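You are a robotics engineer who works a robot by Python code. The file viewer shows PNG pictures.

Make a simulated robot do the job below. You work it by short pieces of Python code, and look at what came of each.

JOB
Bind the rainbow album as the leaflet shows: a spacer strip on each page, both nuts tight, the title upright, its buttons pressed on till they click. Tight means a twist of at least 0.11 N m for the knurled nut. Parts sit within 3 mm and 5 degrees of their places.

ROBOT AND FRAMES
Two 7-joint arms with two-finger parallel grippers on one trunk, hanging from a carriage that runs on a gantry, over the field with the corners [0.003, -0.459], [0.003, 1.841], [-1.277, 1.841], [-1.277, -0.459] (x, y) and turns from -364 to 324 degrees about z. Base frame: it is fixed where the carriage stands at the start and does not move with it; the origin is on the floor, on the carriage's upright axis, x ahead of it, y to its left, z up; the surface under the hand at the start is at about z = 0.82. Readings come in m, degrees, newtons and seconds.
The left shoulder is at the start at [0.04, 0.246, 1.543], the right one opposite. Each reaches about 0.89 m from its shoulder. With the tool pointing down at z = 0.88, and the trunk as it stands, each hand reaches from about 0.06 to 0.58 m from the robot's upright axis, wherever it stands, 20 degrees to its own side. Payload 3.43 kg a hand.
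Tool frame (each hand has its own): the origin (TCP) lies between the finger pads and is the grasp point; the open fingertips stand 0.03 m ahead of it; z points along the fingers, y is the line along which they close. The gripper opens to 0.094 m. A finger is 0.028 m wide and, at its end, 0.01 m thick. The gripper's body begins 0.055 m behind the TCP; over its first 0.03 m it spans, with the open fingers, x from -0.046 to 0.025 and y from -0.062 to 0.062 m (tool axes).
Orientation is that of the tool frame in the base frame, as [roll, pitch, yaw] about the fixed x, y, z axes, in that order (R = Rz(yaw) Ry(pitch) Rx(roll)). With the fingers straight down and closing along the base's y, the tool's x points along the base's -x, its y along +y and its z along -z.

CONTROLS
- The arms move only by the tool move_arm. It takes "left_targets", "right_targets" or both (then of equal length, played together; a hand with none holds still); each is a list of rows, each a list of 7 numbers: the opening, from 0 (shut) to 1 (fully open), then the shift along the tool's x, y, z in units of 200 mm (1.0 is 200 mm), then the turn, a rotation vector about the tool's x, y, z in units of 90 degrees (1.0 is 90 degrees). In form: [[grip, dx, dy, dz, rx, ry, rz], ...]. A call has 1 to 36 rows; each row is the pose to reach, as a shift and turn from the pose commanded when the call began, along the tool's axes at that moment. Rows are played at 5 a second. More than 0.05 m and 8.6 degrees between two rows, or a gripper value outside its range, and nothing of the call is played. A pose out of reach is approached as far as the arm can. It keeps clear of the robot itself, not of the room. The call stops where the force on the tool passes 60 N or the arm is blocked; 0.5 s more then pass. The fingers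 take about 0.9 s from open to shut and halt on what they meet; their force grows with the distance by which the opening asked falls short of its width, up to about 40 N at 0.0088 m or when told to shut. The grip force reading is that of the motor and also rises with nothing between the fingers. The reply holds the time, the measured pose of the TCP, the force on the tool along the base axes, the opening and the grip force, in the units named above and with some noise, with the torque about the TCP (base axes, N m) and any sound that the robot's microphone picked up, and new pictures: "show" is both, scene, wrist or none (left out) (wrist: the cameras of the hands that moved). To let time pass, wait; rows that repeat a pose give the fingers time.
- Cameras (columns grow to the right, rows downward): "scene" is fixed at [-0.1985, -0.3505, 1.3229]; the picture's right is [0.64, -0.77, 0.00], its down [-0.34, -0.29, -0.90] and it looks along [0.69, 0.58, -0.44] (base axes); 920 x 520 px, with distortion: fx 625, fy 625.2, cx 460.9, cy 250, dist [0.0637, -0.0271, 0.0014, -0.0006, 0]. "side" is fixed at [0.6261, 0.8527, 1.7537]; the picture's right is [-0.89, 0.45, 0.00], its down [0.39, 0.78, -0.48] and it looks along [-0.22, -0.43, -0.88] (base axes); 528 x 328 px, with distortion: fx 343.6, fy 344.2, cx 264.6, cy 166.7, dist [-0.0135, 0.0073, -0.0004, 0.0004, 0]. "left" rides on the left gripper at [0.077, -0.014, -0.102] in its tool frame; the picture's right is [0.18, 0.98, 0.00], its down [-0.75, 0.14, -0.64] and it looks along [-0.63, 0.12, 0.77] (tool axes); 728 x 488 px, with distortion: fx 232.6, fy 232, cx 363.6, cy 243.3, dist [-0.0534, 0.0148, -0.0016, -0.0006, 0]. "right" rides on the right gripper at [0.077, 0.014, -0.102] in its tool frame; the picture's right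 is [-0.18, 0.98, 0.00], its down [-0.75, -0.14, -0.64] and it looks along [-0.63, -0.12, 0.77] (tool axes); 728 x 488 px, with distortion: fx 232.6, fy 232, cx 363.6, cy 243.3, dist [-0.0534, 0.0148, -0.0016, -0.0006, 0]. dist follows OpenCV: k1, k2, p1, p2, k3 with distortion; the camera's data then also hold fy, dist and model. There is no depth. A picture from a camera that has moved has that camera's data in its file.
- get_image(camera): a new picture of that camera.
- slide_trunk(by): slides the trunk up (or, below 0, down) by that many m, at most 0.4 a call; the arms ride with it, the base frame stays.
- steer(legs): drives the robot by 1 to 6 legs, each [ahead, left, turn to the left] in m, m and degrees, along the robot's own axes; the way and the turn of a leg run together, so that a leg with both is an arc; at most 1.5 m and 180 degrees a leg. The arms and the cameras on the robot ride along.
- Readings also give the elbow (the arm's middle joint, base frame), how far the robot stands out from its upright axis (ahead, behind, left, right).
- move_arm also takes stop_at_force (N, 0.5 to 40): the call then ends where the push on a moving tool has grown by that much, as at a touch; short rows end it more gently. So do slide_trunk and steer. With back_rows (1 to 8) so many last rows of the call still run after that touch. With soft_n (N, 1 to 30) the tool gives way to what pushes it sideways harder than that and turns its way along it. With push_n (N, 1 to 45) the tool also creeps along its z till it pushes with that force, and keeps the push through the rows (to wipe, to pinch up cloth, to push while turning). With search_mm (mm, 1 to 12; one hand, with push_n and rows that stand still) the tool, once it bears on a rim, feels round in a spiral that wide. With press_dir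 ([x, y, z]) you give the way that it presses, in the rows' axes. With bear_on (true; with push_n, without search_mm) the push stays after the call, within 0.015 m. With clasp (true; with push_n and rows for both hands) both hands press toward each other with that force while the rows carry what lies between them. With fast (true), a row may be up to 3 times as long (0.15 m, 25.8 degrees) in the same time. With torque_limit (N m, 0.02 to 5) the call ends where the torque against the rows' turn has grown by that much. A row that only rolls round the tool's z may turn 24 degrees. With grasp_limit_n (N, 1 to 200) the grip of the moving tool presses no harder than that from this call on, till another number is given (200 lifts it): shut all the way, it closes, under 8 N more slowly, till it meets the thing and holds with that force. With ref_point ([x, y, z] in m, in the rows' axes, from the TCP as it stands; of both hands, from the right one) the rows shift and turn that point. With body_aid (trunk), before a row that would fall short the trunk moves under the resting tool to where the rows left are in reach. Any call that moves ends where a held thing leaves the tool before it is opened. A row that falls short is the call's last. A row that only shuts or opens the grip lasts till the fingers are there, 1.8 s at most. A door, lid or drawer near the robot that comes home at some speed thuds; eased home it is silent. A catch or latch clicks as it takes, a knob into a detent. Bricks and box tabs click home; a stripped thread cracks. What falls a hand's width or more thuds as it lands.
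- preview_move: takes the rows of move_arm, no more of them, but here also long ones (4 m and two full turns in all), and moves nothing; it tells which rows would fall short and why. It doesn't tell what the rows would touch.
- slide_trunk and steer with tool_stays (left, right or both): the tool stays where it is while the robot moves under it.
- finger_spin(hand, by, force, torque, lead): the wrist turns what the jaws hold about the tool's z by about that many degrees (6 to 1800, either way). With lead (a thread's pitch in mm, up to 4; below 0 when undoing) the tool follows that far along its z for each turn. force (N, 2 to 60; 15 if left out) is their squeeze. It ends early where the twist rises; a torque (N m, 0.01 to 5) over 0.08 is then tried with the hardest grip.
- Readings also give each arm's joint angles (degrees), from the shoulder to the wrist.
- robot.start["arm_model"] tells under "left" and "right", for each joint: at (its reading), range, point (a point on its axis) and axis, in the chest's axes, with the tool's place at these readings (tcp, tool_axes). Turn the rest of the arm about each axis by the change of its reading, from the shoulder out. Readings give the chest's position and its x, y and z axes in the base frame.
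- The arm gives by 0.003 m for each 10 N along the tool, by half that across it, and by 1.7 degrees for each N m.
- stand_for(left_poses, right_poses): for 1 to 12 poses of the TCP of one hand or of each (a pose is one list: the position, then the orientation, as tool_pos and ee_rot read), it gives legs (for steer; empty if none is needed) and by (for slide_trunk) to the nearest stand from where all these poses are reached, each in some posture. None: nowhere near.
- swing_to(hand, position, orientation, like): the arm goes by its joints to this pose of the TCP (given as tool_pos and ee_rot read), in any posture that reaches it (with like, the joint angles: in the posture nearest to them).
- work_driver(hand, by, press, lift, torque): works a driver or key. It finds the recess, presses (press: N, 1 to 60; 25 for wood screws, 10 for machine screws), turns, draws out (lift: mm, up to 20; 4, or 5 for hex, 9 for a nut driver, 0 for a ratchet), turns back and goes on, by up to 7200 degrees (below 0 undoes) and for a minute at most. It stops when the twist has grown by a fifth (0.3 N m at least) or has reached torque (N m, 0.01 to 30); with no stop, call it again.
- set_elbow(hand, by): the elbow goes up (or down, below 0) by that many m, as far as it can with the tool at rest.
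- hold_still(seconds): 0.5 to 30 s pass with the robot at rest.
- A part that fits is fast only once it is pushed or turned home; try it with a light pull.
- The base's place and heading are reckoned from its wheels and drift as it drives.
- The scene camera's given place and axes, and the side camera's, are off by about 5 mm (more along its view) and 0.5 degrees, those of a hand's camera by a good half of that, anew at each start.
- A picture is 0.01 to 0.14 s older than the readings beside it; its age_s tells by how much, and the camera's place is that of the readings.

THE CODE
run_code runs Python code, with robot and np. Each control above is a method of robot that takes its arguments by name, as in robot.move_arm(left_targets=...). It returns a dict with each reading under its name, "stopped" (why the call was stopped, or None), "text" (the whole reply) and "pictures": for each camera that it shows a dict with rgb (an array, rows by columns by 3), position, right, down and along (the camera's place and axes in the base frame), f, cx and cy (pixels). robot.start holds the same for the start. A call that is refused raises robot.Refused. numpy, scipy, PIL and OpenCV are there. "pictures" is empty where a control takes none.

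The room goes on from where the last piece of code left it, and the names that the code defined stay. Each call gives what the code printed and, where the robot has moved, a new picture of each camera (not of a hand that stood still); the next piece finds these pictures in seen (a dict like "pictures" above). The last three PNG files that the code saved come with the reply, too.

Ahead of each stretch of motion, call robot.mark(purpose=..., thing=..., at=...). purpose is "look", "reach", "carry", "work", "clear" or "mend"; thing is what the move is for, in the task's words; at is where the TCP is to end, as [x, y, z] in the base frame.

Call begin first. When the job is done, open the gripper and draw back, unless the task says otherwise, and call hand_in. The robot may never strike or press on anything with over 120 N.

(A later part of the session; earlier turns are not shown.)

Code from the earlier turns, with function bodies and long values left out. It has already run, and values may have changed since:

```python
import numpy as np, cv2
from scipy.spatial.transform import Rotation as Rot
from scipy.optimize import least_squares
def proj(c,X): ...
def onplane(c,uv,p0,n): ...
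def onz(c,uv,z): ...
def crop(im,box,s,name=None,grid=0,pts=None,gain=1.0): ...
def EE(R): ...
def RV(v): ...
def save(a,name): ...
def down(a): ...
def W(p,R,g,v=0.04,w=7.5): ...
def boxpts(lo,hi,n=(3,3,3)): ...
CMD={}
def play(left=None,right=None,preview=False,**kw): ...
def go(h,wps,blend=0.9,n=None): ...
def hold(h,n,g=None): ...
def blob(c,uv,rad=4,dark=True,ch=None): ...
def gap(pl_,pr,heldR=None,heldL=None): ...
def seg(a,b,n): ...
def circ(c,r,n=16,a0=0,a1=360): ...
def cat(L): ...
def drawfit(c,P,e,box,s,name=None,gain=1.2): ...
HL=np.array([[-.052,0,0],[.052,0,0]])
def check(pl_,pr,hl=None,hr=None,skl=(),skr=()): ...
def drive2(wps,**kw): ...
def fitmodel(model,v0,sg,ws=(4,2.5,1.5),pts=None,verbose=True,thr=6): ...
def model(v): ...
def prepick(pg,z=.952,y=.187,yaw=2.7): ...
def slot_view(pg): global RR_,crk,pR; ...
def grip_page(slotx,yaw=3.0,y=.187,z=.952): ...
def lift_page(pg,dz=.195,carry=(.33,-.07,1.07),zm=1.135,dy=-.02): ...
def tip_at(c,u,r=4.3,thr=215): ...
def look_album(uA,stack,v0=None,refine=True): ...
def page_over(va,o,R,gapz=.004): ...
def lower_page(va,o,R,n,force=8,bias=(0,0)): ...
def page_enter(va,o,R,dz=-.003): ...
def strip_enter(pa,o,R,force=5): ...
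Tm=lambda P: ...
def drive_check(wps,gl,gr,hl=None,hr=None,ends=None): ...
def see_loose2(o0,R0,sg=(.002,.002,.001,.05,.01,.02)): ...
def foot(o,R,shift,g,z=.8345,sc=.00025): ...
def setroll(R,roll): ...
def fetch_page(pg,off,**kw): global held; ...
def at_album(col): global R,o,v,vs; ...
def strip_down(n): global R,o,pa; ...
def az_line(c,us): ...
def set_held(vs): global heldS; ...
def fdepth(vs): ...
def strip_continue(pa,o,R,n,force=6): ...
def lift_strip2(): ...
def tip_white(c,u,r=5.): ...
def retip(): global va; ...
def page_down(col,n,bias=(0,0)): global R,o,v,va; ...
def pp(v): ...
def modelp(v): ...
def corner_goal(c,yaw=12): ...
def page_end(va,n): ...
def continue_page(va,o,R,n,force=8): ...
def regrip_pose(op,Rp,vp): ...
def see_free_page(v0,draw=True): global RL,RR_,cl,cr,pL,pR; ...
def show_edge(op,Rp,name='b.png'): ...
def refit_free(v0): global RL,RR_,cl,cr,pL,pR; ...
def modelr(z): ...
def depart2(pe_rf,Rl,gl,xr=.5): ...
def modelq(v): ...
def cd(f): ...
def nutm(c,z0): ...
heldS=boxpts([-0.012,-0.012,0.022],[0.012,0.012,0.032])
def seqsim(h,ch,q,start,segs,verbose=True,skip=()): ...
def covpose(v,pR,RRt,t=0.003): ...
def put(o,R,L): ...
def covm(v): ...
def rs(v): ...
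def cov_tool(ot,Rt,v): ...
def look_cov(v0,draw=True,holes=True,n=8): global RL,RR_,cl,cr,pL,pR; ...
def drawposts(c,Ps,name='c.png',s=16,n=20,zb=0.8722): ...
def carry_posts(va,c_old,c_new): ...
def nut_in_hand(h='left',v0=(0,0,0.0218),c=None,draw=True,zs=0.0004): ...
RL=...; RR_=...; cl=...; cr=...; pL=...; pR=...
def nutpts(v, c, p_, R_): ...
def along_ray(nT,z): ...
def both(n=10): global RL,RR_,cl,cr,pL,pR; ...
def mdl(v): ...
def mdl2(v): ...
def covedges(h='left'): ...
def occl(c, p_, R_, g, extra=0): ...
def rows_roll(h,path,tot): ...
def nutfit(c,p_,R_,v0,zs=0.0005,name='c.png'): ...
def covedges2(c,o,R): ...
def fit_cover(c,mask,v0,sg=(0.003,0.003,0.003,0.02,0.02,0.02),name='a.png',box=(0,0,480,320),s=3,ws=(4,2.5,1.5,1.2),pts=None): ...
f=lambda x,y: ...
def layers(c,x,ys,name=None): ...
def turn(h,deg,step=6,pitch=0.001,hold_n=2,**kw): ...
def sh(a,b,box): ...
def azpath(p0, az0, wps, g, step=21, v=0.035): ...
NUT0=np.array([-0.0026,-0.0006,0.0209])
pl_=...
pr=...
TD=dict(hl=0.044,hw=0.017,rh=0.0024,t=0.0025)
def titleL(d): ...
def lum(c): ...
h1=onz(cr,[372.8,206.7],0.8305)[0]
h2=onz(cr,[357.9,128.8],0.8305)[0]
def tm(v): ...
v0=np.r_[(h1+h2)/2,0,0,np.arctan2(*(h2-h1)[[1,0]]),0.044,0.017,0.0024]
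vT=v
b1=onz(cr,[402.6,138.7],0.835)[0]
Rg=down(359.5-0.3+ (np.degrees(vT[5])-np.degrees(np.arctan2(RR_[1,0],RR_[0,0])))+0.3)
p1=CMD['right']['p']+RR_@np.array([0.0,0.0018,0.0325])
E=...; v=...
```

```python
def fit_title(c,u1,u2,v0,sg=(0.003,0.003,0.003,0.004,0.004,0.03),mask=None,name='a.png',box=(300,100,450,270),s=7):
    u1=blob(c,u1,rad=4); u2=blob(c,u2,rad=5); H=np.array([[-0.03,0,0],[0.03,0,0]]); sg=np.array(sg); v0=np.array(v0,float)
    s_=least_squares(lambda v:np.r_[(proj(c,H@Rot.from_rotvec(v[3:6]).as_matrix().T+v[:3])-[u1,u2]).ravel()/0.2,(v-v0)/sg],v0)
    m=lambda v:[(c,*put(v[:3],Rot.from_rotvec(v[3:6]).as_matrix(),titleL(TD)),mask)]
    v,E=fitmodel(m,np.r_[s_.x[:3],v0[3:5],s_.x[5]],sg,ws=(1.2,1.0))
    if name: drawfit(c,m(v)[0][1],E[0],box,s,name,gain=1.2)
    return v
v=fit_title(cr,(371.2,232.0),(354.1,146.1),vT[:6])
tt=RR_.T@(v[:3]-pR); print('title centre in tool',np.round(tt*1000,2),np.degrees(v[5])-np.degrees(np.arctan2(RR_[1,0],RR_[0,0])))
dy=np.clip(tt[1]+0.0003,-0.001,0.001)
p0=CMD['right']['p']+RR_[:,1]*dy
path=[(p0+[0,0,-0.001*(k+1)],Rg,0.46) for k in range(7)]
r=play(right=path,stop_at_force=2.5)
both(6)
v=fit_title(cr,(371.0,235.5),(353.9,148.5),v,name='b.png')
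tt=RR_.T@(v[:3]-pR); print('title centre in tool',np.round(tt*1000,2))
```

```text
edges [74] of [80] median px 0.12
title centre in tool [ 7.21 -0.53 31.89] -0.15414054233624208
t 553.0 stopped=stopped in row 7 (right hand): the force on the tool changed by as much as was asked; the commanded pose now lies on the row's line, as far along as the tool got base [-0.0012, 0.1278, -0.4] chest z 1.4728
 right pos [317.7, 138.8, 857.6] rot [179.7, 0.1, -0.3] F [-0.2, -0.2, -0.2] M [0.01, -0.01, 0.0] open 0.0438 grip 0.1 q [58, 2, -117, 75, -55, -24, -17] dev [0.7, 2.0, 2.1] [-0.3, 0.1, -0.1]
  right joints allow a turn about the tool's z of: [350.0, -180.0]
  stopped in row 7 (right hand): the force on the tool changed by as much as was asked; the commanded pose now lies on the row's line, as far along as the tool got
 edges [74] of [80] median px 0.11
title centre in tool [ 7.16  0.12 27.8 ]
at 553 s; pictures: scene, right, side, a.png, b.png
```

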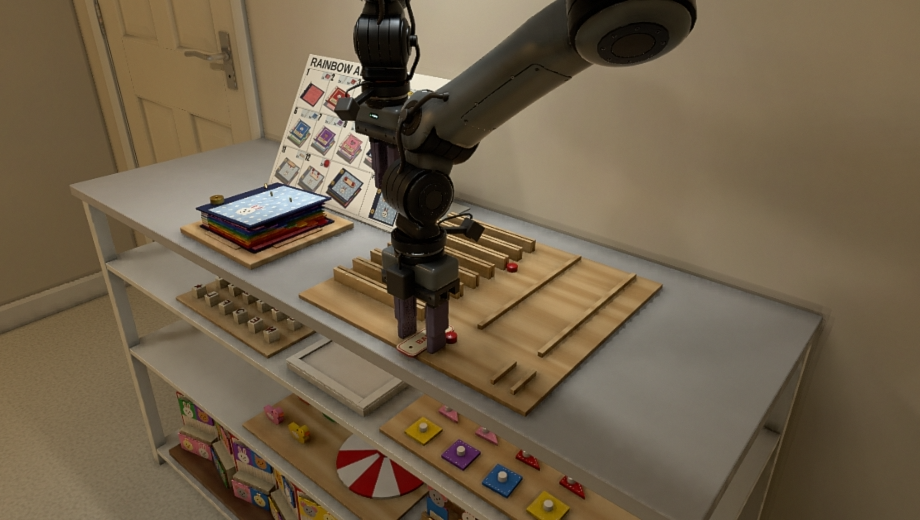

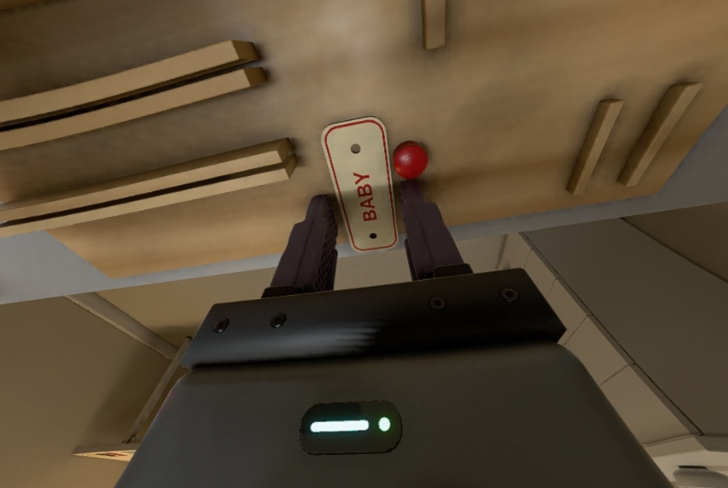

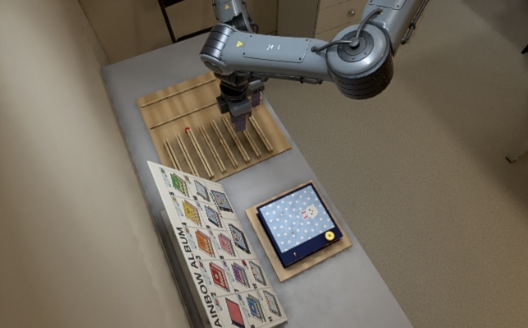

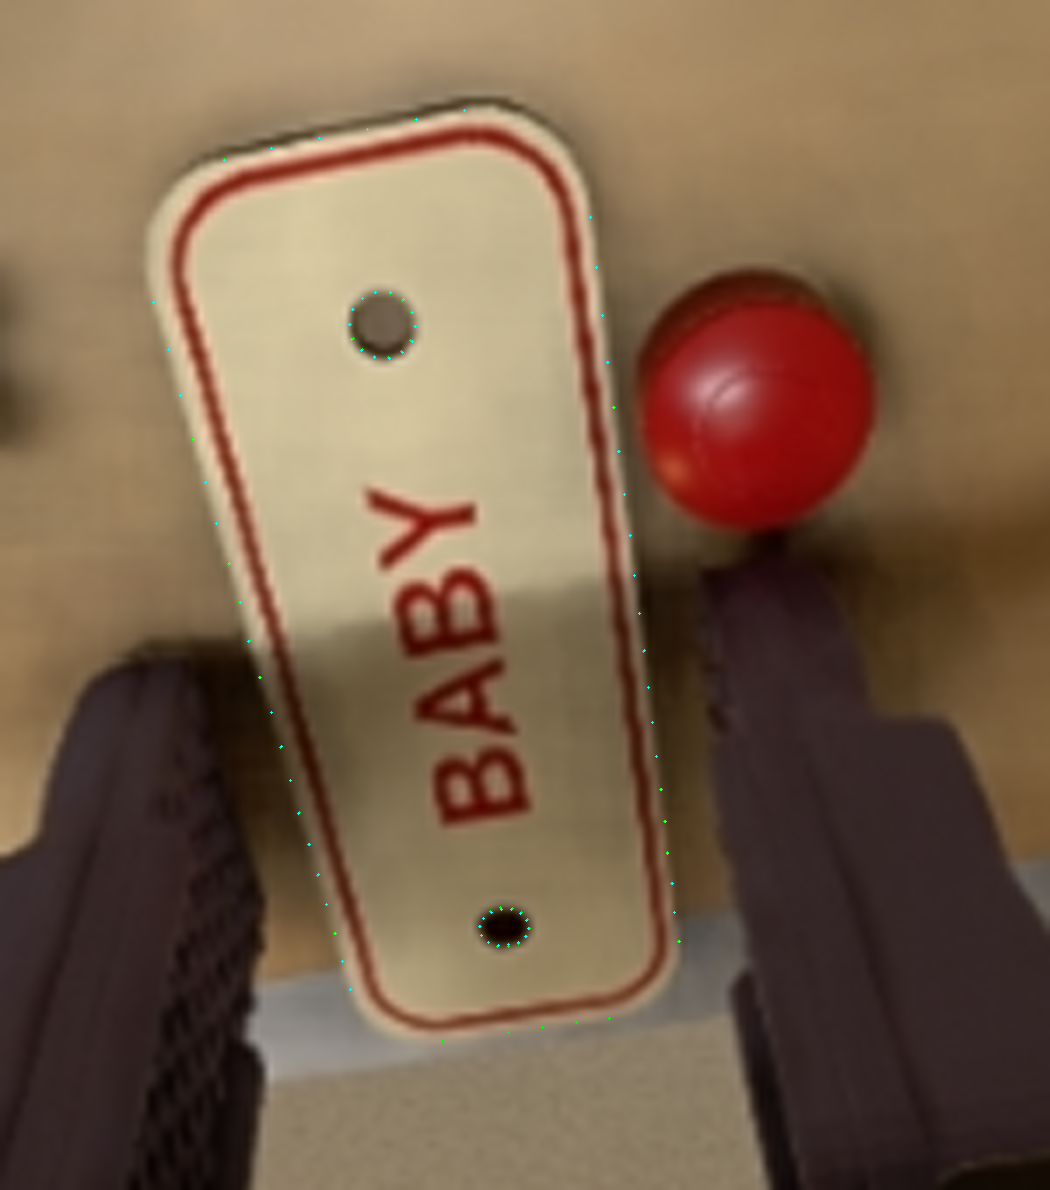

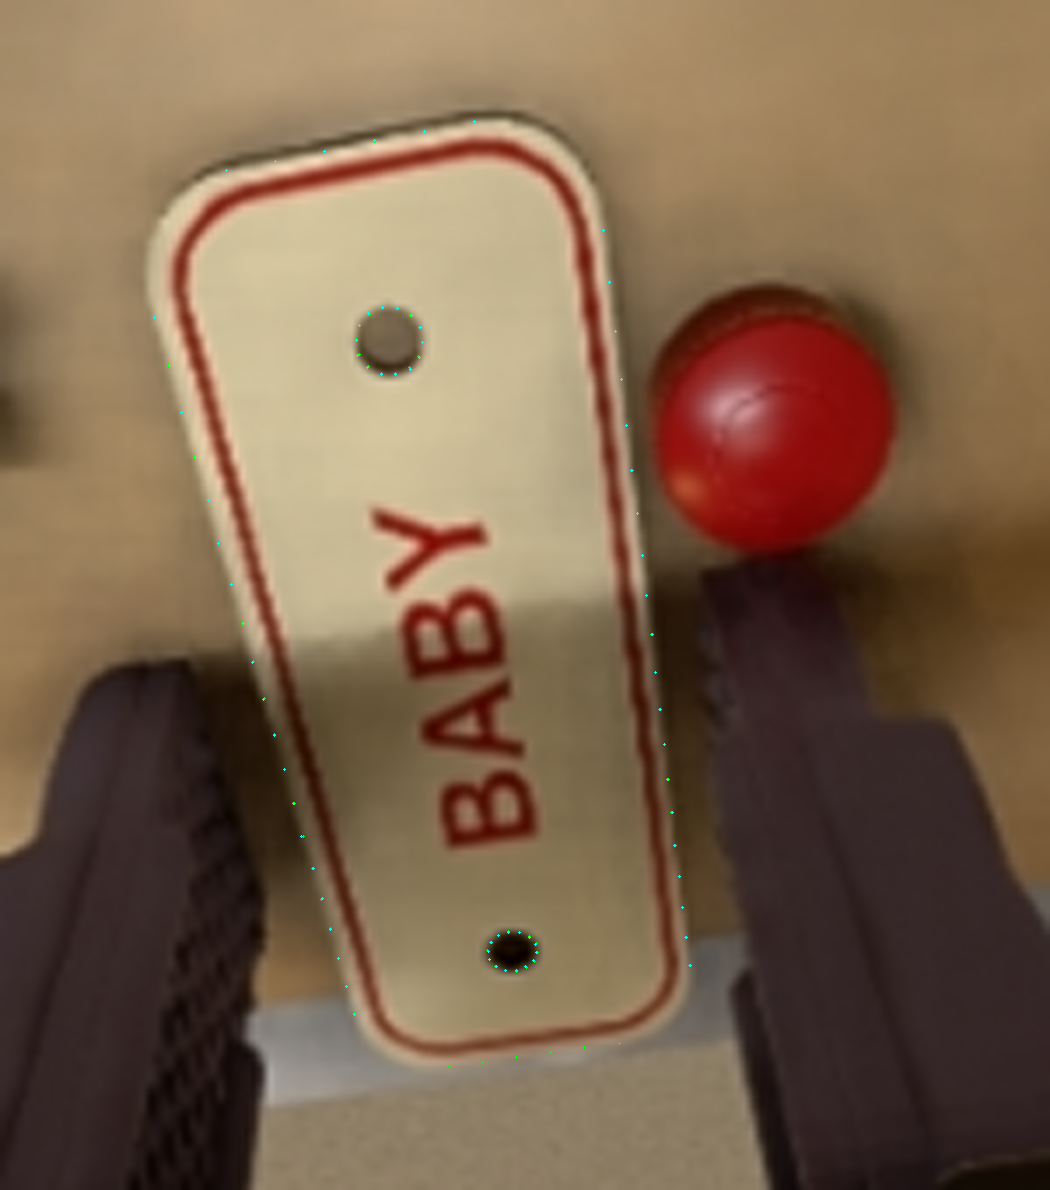

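```python
CMD['right']['p']=np.array([0.3172,0.1378,0.8578])
p0=CMD['right']['p']+[0,0,-0.0002]
r=play(right=[(p0,Rg,0),(p0,Rg,0)],grasp_limit_n=16)
both(4)
v=fit_title(cr,(372.5,235.6),(355,148.5),v,name='b.png')
tt=RR_.T@(v[:3]-pR); print('title centre in tool',np.round(tt*1000,2),np.round(np.degrees(Rot.from_matrix(RR_.T@Rot.from_rotvec(v[3:6]).as_matrix()@RV([180,0,0])).as_rotvec()),2))
```

```text
t 554.3 stopped=None base [-0.0012, 0.1278, -0.4] chest z 1.4728
 right pos [318.1, 138.3, 857.6] rot [179.7, 0.1, -0.3] F [0.9, 0.9, 0.1] M [0.02, 0.01, -0.03] open 0.0310 grip 13.5 q [58, 2, -117, 75, -55, -24, -17] dev [0.9, 0.5, 0.0] [-0.3, 0.1, -0.1]
  right joints allow a turn about the tool's z of: [350.0, -180.0]
 edges [44] of [80] median px 0.16
title centre in tool [ 7.   -0.53 28.32] [ 0.11 -0.31  0.22]
at 554 s; pictures: scene, right, side, b.png
```

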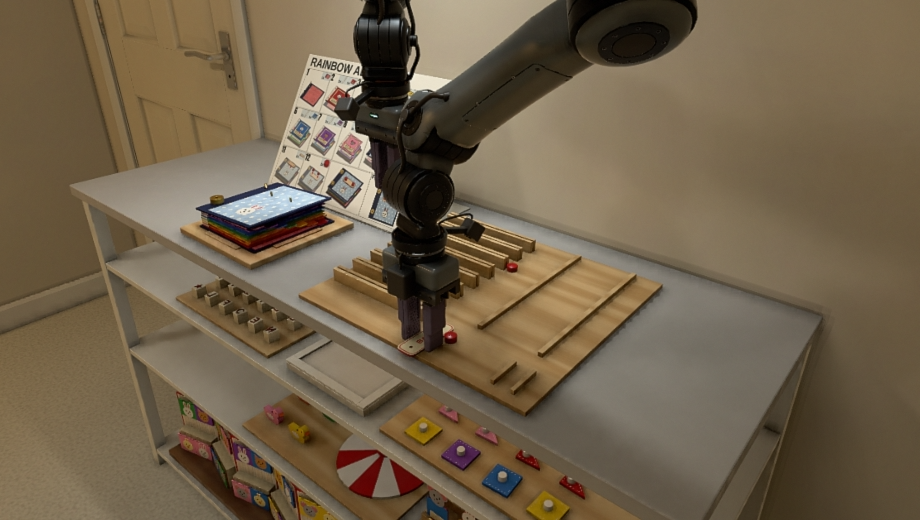

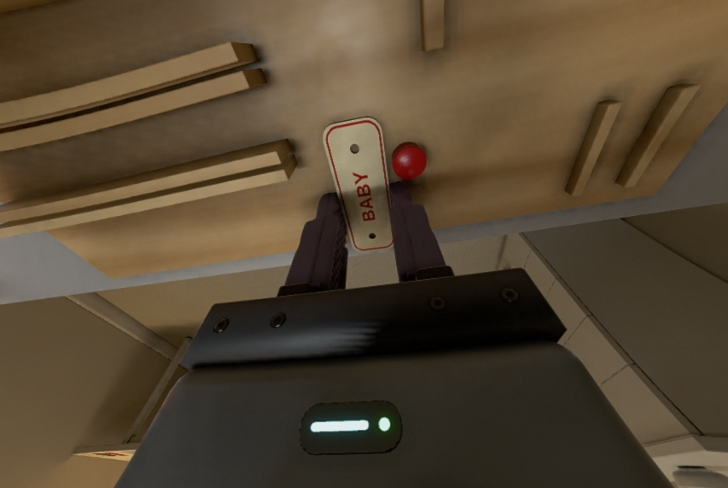

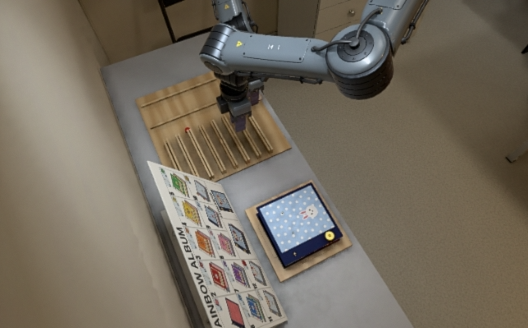

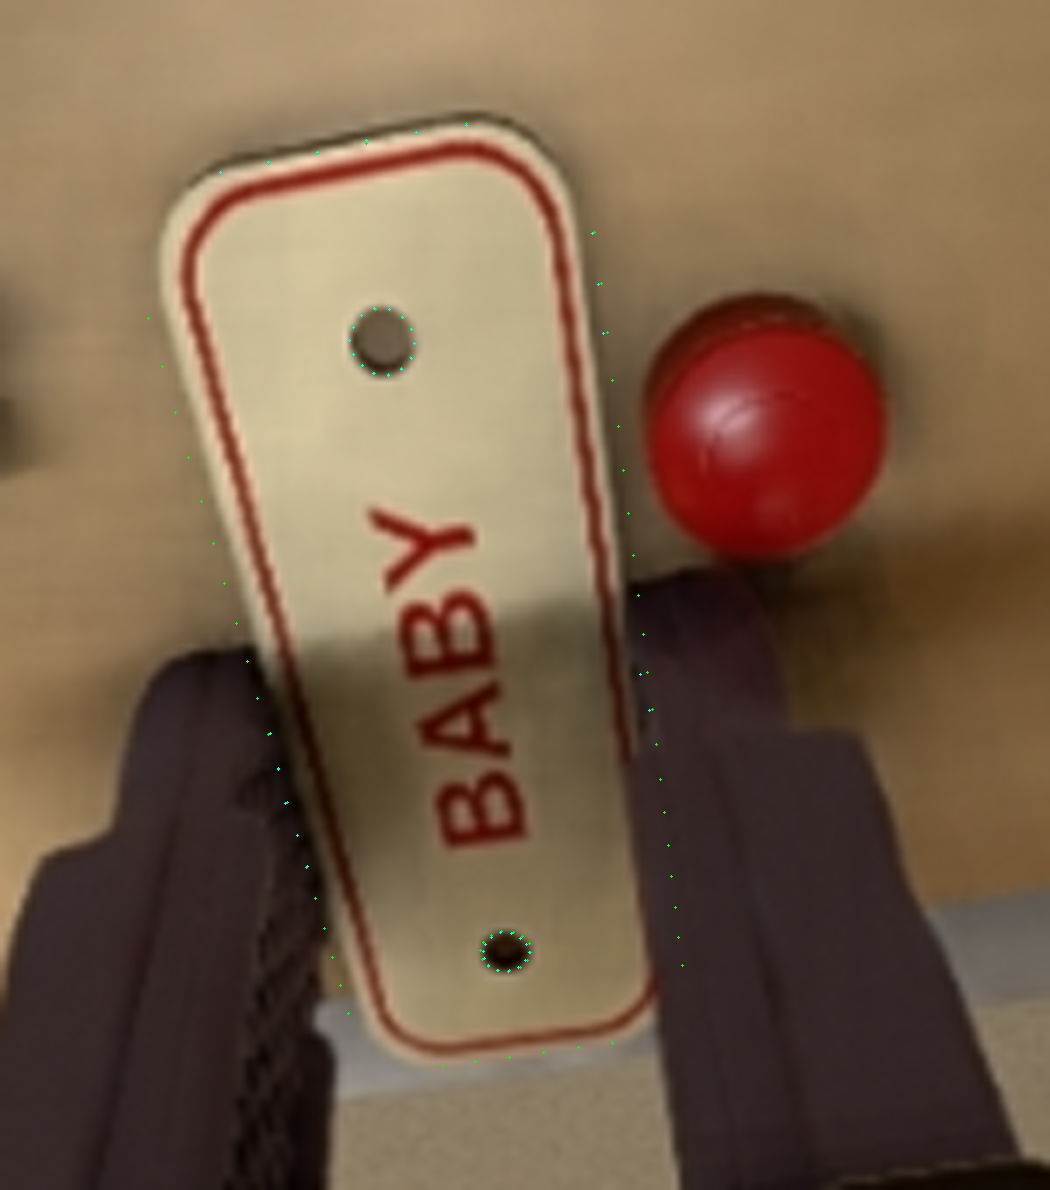

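```python
robot.mark(purpose='carry',thing='title',at=[0.436,0.61,0.905])
r=play(right=go('right',[W(p0+[0,0,0.012],Rg,0,v=0.006),W(p0+[0,0,0.05],Rg,0,v=0.018)],blend=0.4),grasp_limit_n=10)
both(6)
save(crop(cr['rgb'],(300,100,450,270),7,grid=10,gain=1.2),'b.png')
```

```text
t 555.9 stopped=None base [-0.0012, 0.1278, -0.4] chest z 1.4728
 right pos [317.9, 137.8, 909.0] rot [179.7, 0.1, -0.3] F [-0.7, -0.5, 0.1] M [0.01, 0.0, -0.01] open 0.0301 grip 10.9 q [62, 5, -113, 85, -62, -26, -10] dev [0.7, 0.0, 1.4] [-0.3, 0.1, -0.1]
  right joints allow a turn about the tool's z of: [360.0, -180.0]
at 556 s; pictures: scene, right, side, b.png
```

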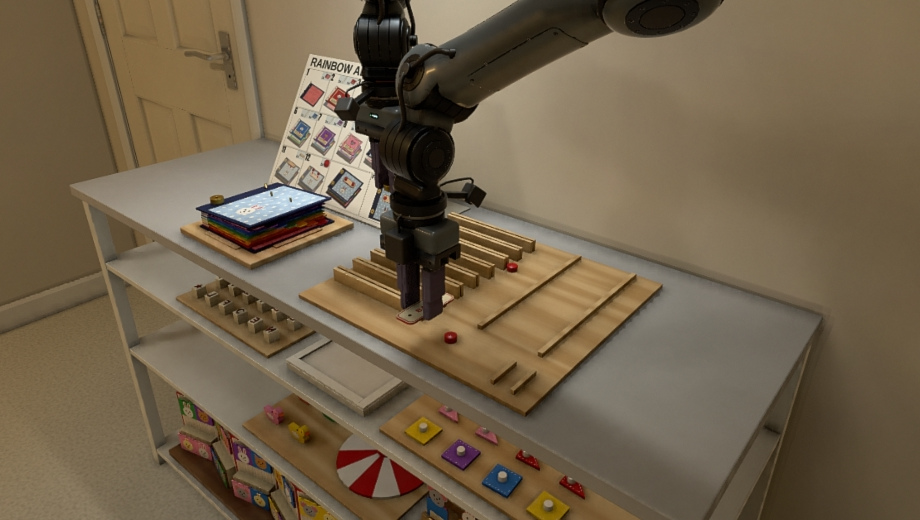

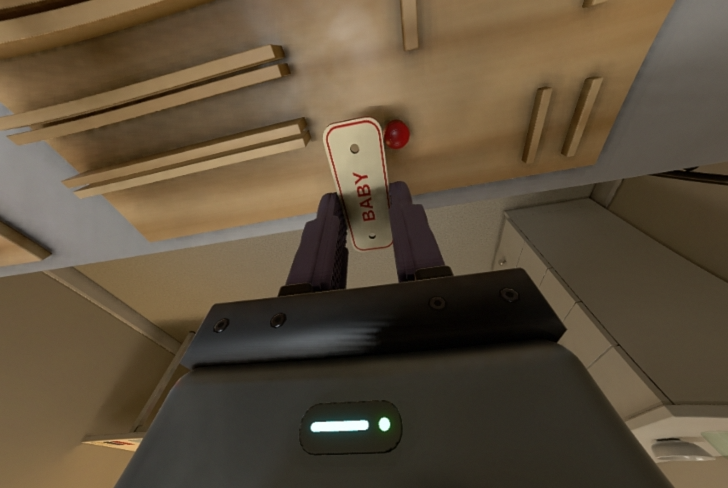

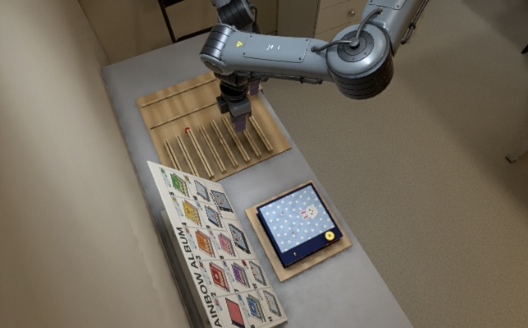

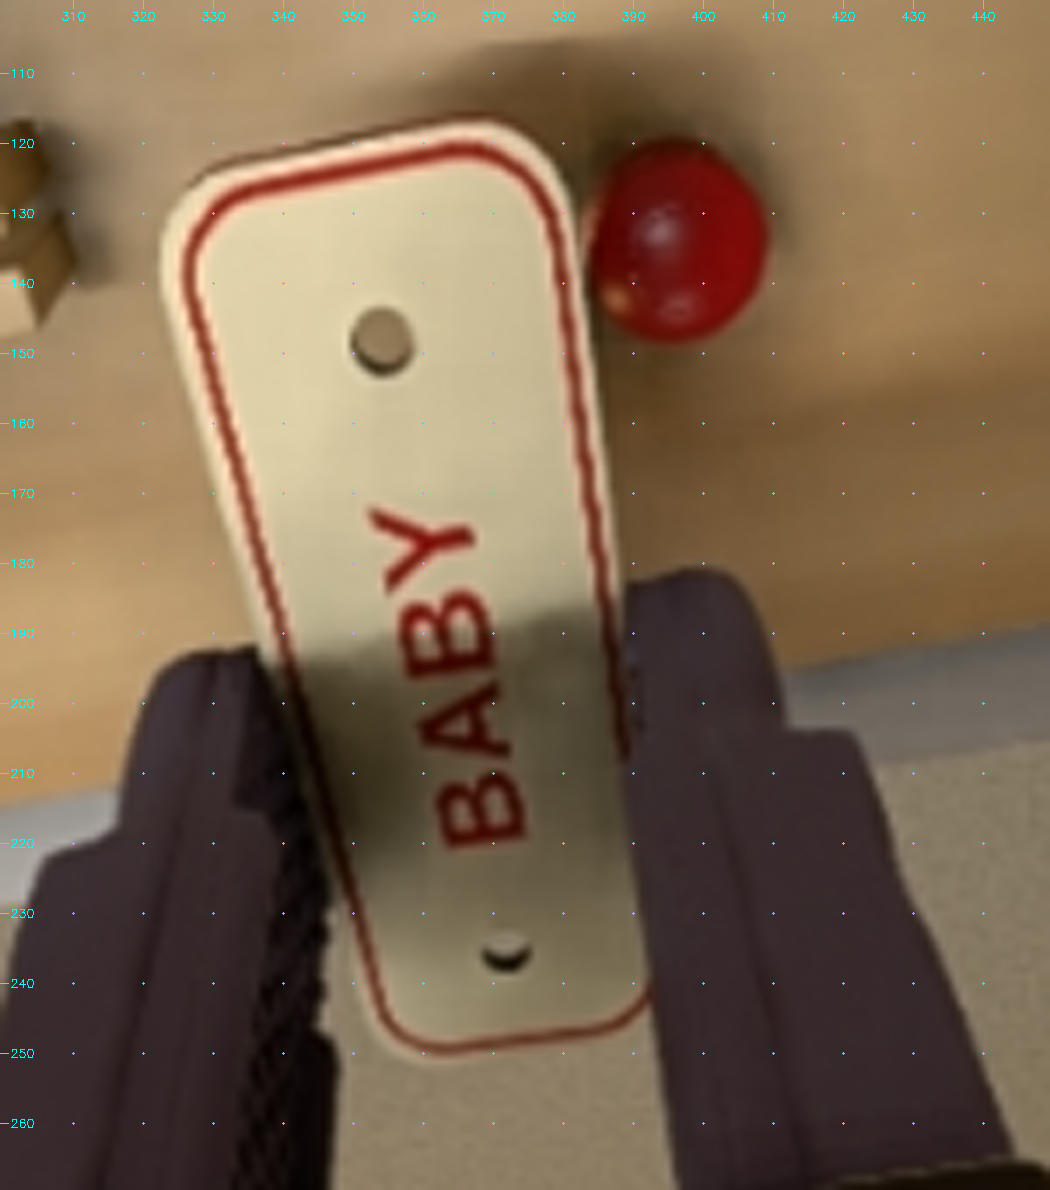

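```python
heldT=boxpts([-0.037,-0.017,0.028],[0.051,0.017,0.030])
pr=go('right',[W([0.335,0.10,0.965],down(340),0,w=8),W([0.38,-0.02,0.99],down(300),0,w=8)])
if check(None,pr,heldS,heldT):
    r=play(right=pr)
    print(drive_check([(-0.002,0.61,0)],0.25,0.33,heldS,heldT))
    robot.mark(purpose='carry',thing='second knurled nut',at=[0.457,0.683,0.913])
    r=drive2([(-0.002,0.61,0)])
    Rn=down(180); nT=np.array([-0.0029,-0.0006,0.021]); nb=nT+[0,0,0.0128]
    pt=np.array([0.457,0.683,0.8823+0.034])-Rn@nb
    pl_=go('left',[W(pt+[0,0.02,0.025],Rn,0),W(pt,Rn,0,v=0.02)],blend=0.7)
    if check(pl_,None,heldS,heldT):
        r=play(left=pl_)
        both(10)
        save(crop(cl['rgb'],(335,155,395,235),14,grid=5,gain=1.8),'b.png')
```

```text
right    10 err 0@0 lim 15@3 arm 207slots@0 body 123slots@0 fin 49slots@0 held 46slots@0 [72, 33, -108, 103, -66, -21, 38] [ 0.32 -0.27  1.37]
gap 92 every row is in reach
t 558.4 stopped=None base [-0.0012, 0.1278, -0.4] chest z 1.4734
 right pos [378.8, -19.0, 989.0] rot [179.9, 0.1, -60.2] F [-0.5, -0.8, -0.5] M [0.0, -0.03, 0.02] open 0.0301 grip 11.1 q [66, 34, -99, 102, -71, -24, 36] dev [-1.2, 1.0, -1.0] [0.0, 0.1, -0.2]
  right joints allow a turn about the tool's z of: [140.0, -220.0]
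{'left': (116, 'slots'), 'right': (108, 'slots')}
t 561.5 stopped=None base [-0.0023, 0.6096, 0.3] chest z 1.4742
 left pos [440.6, 794.4, 1000.2] rot [-179.9, 0.2, 177.9] F [-0.4, -0.5, 0.7] M [0.04, -0.03, 0.01] open 0.0231 grip 15.0 q [65, 36, -92, 93, -73, -21, 142] dev [0.0, 0.0, 0.4] [0.0, 0.0, 0.0]
 right pos [380.3, 459.8, 989.3] rot [179.9, 0.1, -60.1] F [-0.2, 0.5, 0.0] M [0.02, 0.02, 0.0] open 0.0301 grip 11.8 q [66, 34, -99, 102, -71, -24, 36] dev [0.0, 0.0, 0.4] [0.0, 0.0, 0.0]
left     6 err 0@0 lim 12@0 arm 152leaf@5 body 108leaf@5 fin 81album@5 held 79album@5 [64, 16, -98, 75, -68, -20, 146] [0.34 0.92 1.32]
gap 105 every row is in reach
t 563.0 stopped=None base [-0.0023, 0.6101, 0.3] chest z 1.4742
 left pos [453.0, 683.8, 950.2] rot [179.9, -0.1, -179.8] F [0.1, 0.8, -1.1] M [0.01, 0.0, -0.01] open 0.0231 grip 14.6 q [61, 16, -93, 74, -71, -23, 144] dev [-1.1, 0.2, 0.1] [0.1, 0.1, 0.2]
  left joints allow a turn about the tool's z of: [340.0, -30.0]
at 563 s; pictures: scene, right, left, side, b.png
```

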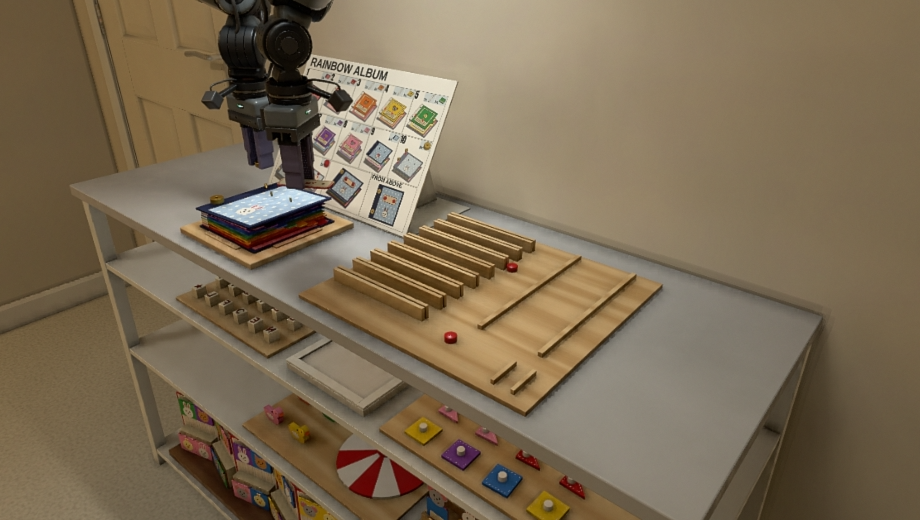

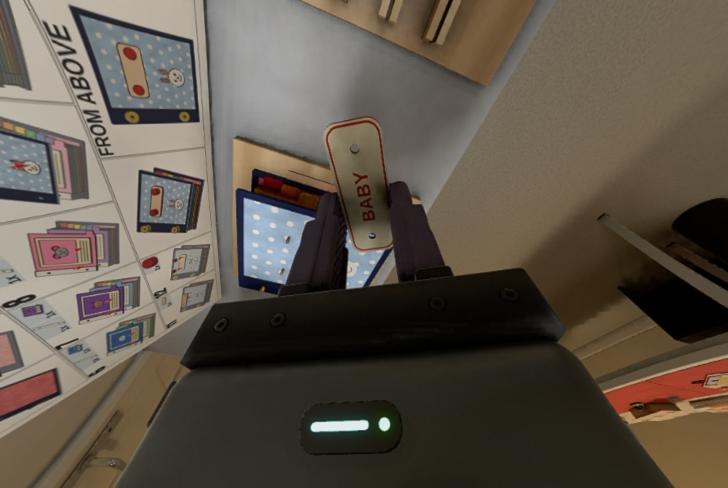

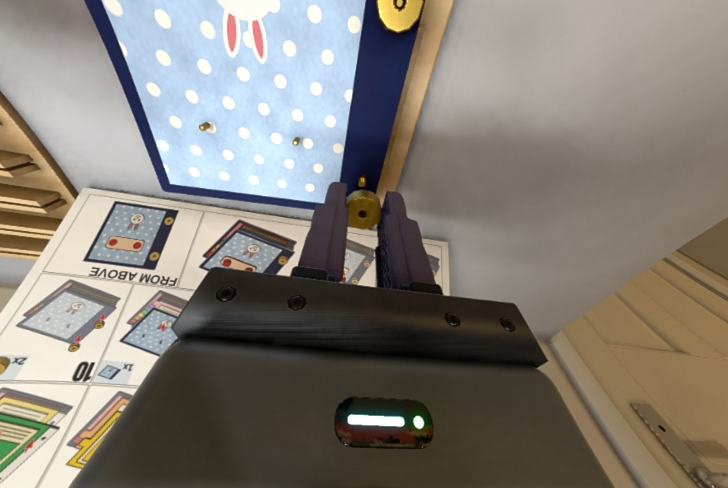

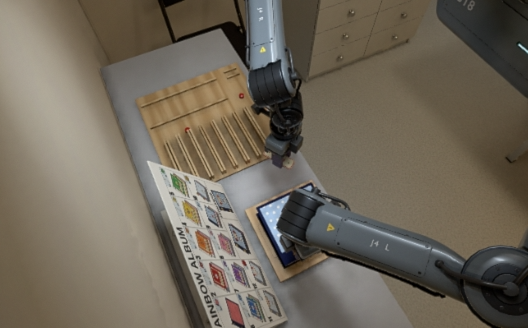

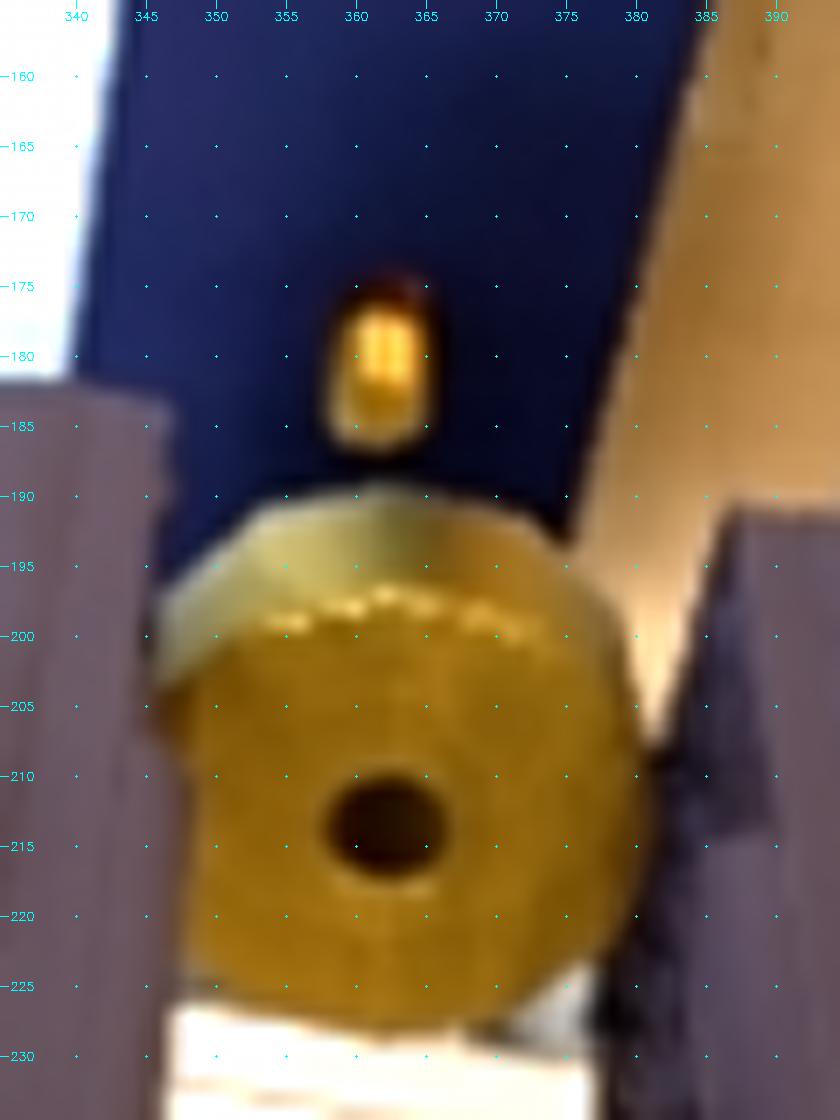

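```python
vK,oK,RK=fit_cover(cl,occl(cl,pL,RL,0.25,0.016),np.array([0.405,0.683,0.873,-0.06,0,-0.01]),box=(60,0,460,260),s=3.5 if False else 3,name='a.png',sg=(0.004,0.004,0.003,0.02,0.02,0.02),ws=(7,5,3,2,1.2))
hB=oK+RK@HL[1]; print('holeB in tool',np.round(RL.T@(hB-pL)*1000,2),EE(RL))
nv=nutfit(cl,pL,RL,[-0.0029,-0.0006,0.0208],zs=0.00005,name=None)
for h in (0.009,0.0095,0.010,0.0105):
    t_=onz(cl,[361.5,184.0],hB[2]+h)[0]; print(h,np.round((t_-hB)*1000,2),np.round(RL.T@(t_-pL)*1000,2))
tB=onz(cl,[361.5,184.0],hB[2]+0.0098)[0]
drawfit(cl,np.vstack([circ(tB,0.0023,16)[0],circ(tB-[0,0,0.0098],0.0023,12)[0],put(oK,RK,circ(HL[1],0.00324,24))[0]]),None,(350,168,374,192),36,'c.png',gain=2.0)
```

```text
edges [98] of [176] median px 0.06
 cover [407.17 683.59 871.69] [-4.26 -0.02 -0.73] holes [[355.18, 684.25, 871.65], [459.17, 682.94, 871.74]]
holeB in tool [-5.06 -0.69 78.4 ] [ 179.904     0.0091 -179.9113]
 edges [37] of [38] median px 0.17
 nut top centre in tool [-2.61 -0.7  20.8 ]
0.009 [ 1.07 -0.12  9.  ] [-6.13 -0.8  69.4 ]
0.0095 [ 0.83 -0.16  9.5 ] [-5.89 -0.84 68.9 ]
0.01 [ 0.6 -0.2 10. ] [-5.66 -0.88 68.4 ]
0.0105 [ 0.36 -0.24 10.5 ] [-5.42 -0.92 67.9 ]
at 563 s; pictures: a.png, c.png
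```

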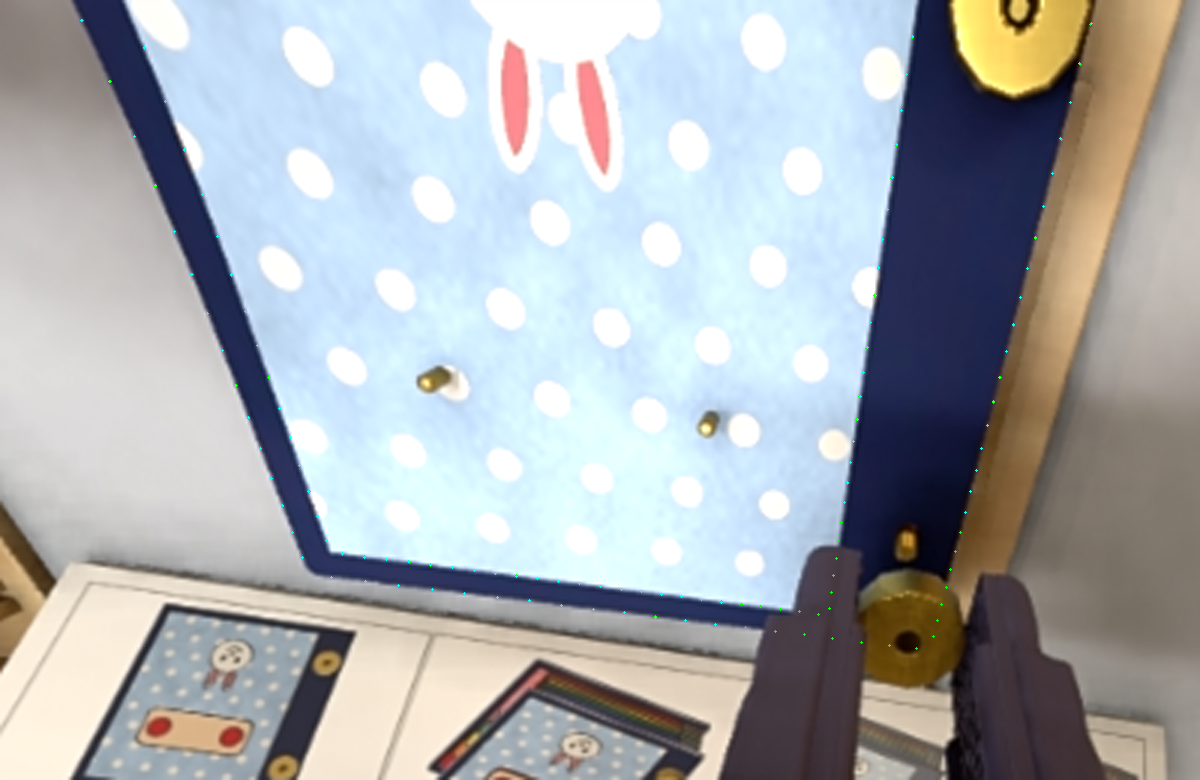

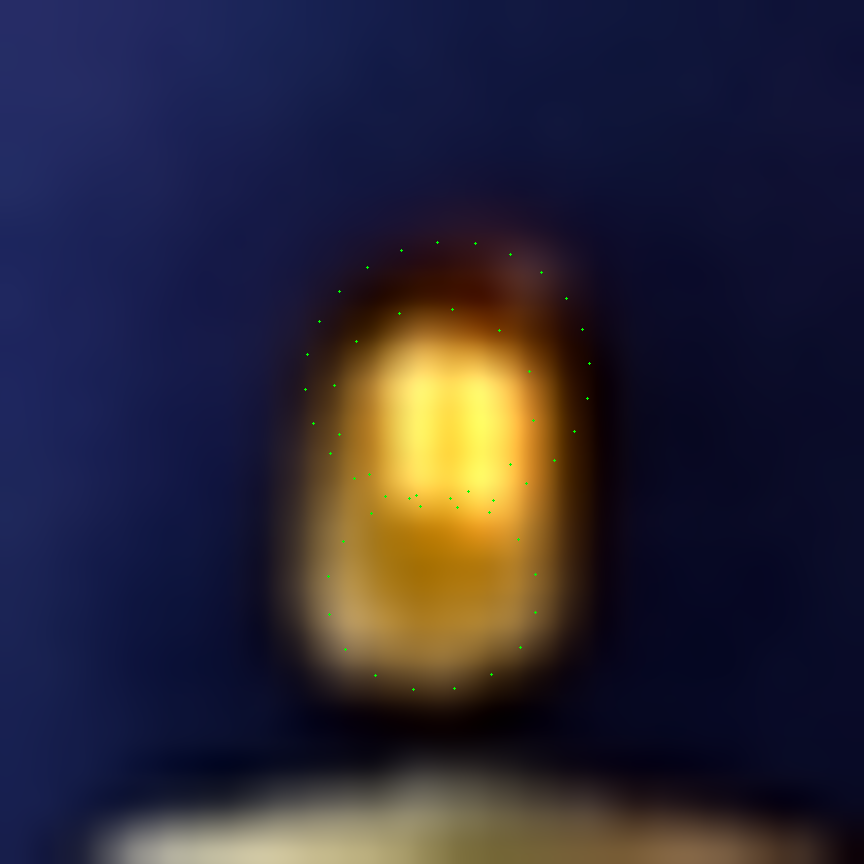

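```python
p1=CMD['left']['p']+RL@np.array([-0.0028,-0.00015,0.0325])
r=play(left=go('left',[W(p1+[0,0,0.008],Rn,0,v=0.013),W(p1,Rn,0,v=0.005)],blend=0.3))
both(10)
vK,oK,RK=fit_cover(cl,occl(cl,pL,RL,0.25,0.016),vK,box=(0,0,460,300),s=3,name='a.png',sg=(0.003,0.003,0.003,0.01,0.01,0.01),ws=(6,4,3,2,1.2))
hB=oK+RK@HL[1]; hT=RL.T@(hB-pL); print('holeB in tool',np.round(hT*1000,2),EE(RL))
```

```text
t 564.4 stopped=None base [-0.0023, 0.6101, 0.3] chest z 1.4734
 left pos [455.9, 684.0, 917.7] rot [179.9, -0.1, -179.9] F [0.8, 0.5, 0.0] M [0.01, -0.03, 0.0] open 0.0231 grip 14.8 q [60, 14, -96, 68, -66, -22, 140] dev [-1.0, 0.5, 0.1] [0.1, 0.1, 0.1]
  left joints allow a turn about the tool's z of: [340.0, -190.0]
 edges [90] of [176] median px 0.08
 cover [406.2  683.56 871.37] [-4.23  0.04 -0.68] holes [[354.2, 684.18, 871.39], [458.2, 682.95, 871.36]]
holeB in tool [-1.87 -0.65 44.93] [ 179.8933   -0.0983 -179.9106]
at 564 s; pictures: scene, left, side, a.png
```

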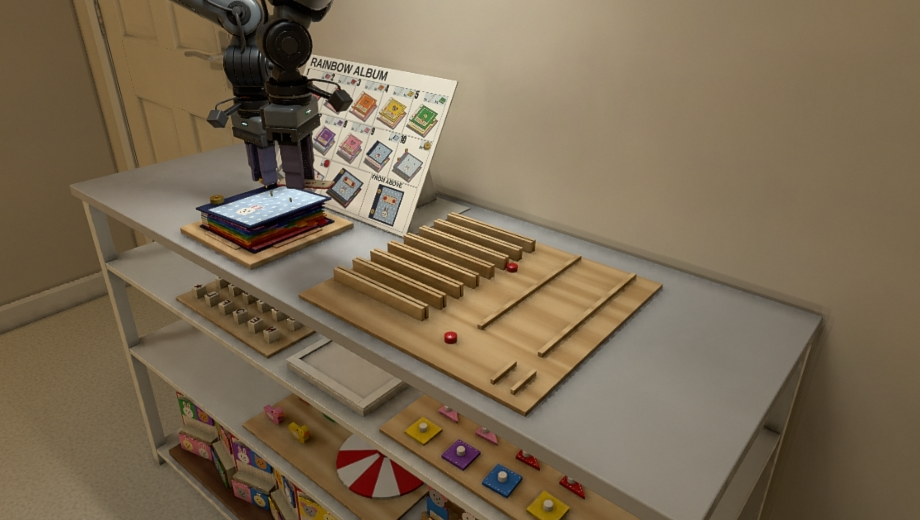

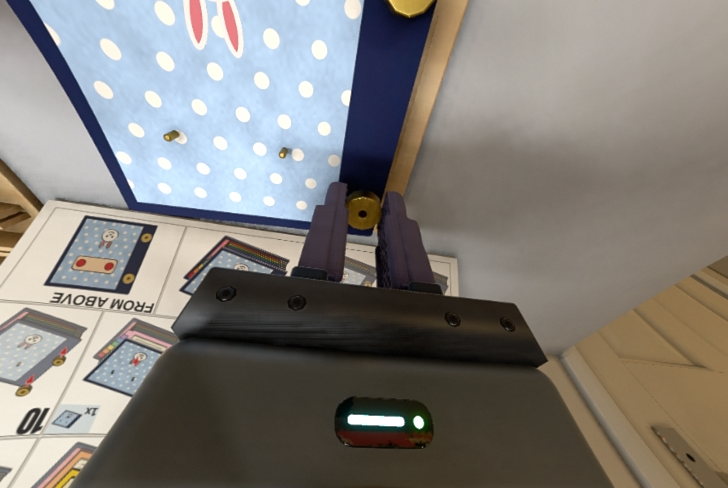

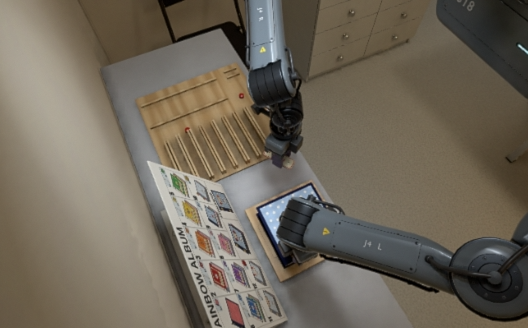

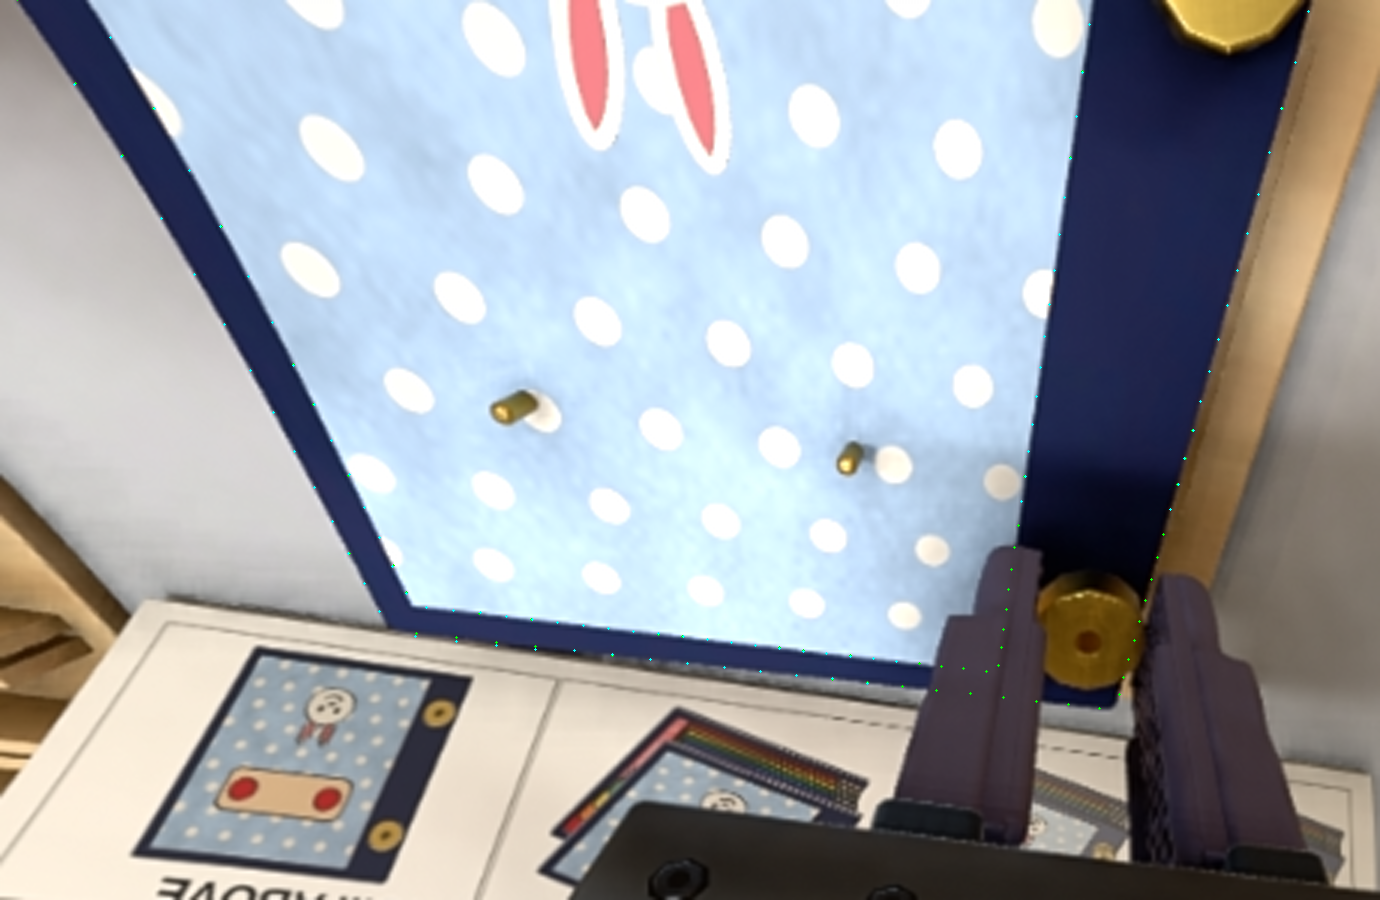

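```python
p0=CMD['left']['p']+RL@np.array([0.00035,-0.0001,0])
path=[(p0+[0,0,-0.0002],Rn,0)]+[(p0+[0,0,-0.001*(k+1)],Rn,0) for k in range(7)]
r=play(left=path,stop_at_force=3)
both(8)
vK,oK,RK=fit_cover(cl,occl(cl,pL,RL,0.25,0.016),vK,box=(0,0,460,300),s=3,name='a.png',sg=(0.003,0.003,0.003,0.01,0.01,0.01),ws=(6,4,3,2,1.2))
hB=oK+RK@HL[1]; hT=RL.T@(hB-pL); print('holeB in tool',np.round(hT*1000,2),EE(RL))
nv=nutfit(cl,pL,RL,[-0.0029,-0.0006,0.0208],zs=0.00005)
```

```text
t 566.5 stopped=stopped in row 8 (left hand): the force on the tool changed by as much as was asked; the commanded pose now lies on the row's line, as far along as the tool got base [-0.0023, 0.6101, 0.3] chest z 1.4734
 left pos [456.5, 683.0, 911.9] rot [179.9, -0.2, -179.9] F [-1.7, 1.3, 0.6] M [-0.03, 0.06, 0.03] open 0.0231 grip 15.1 q [59, 14, -96, 66, -65, -22, 140] dev [-0.1, -0.4, 1.3] [0.1, 0.2, 0.1]
  left joints allow a turn about the tool's z of: [340.0, -190.0]
  stopped in row 8 (left hand): the force on the tool changed by as much as was asked; the commanded pose now lies on the row's line, as far along as the tool got
 edges [90] of [176] median px 0.07
 cover [406.2  684.19 872.22] [-4.22 -0.01 -0.73] holes [[354.21, 684.85, 872.19], [458.2, 683.53, 872.26]]
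holeB in tool [-2.31 -0.3  39.56] [ 179.9028   -0.1477 -179.7916]
 edges [34] of [38] median px 0.25
 nut top centre in tool [-2.52 -0.6  20.8 ]
at 567 s; pictures: scene, left, side, a.png, c.png
```

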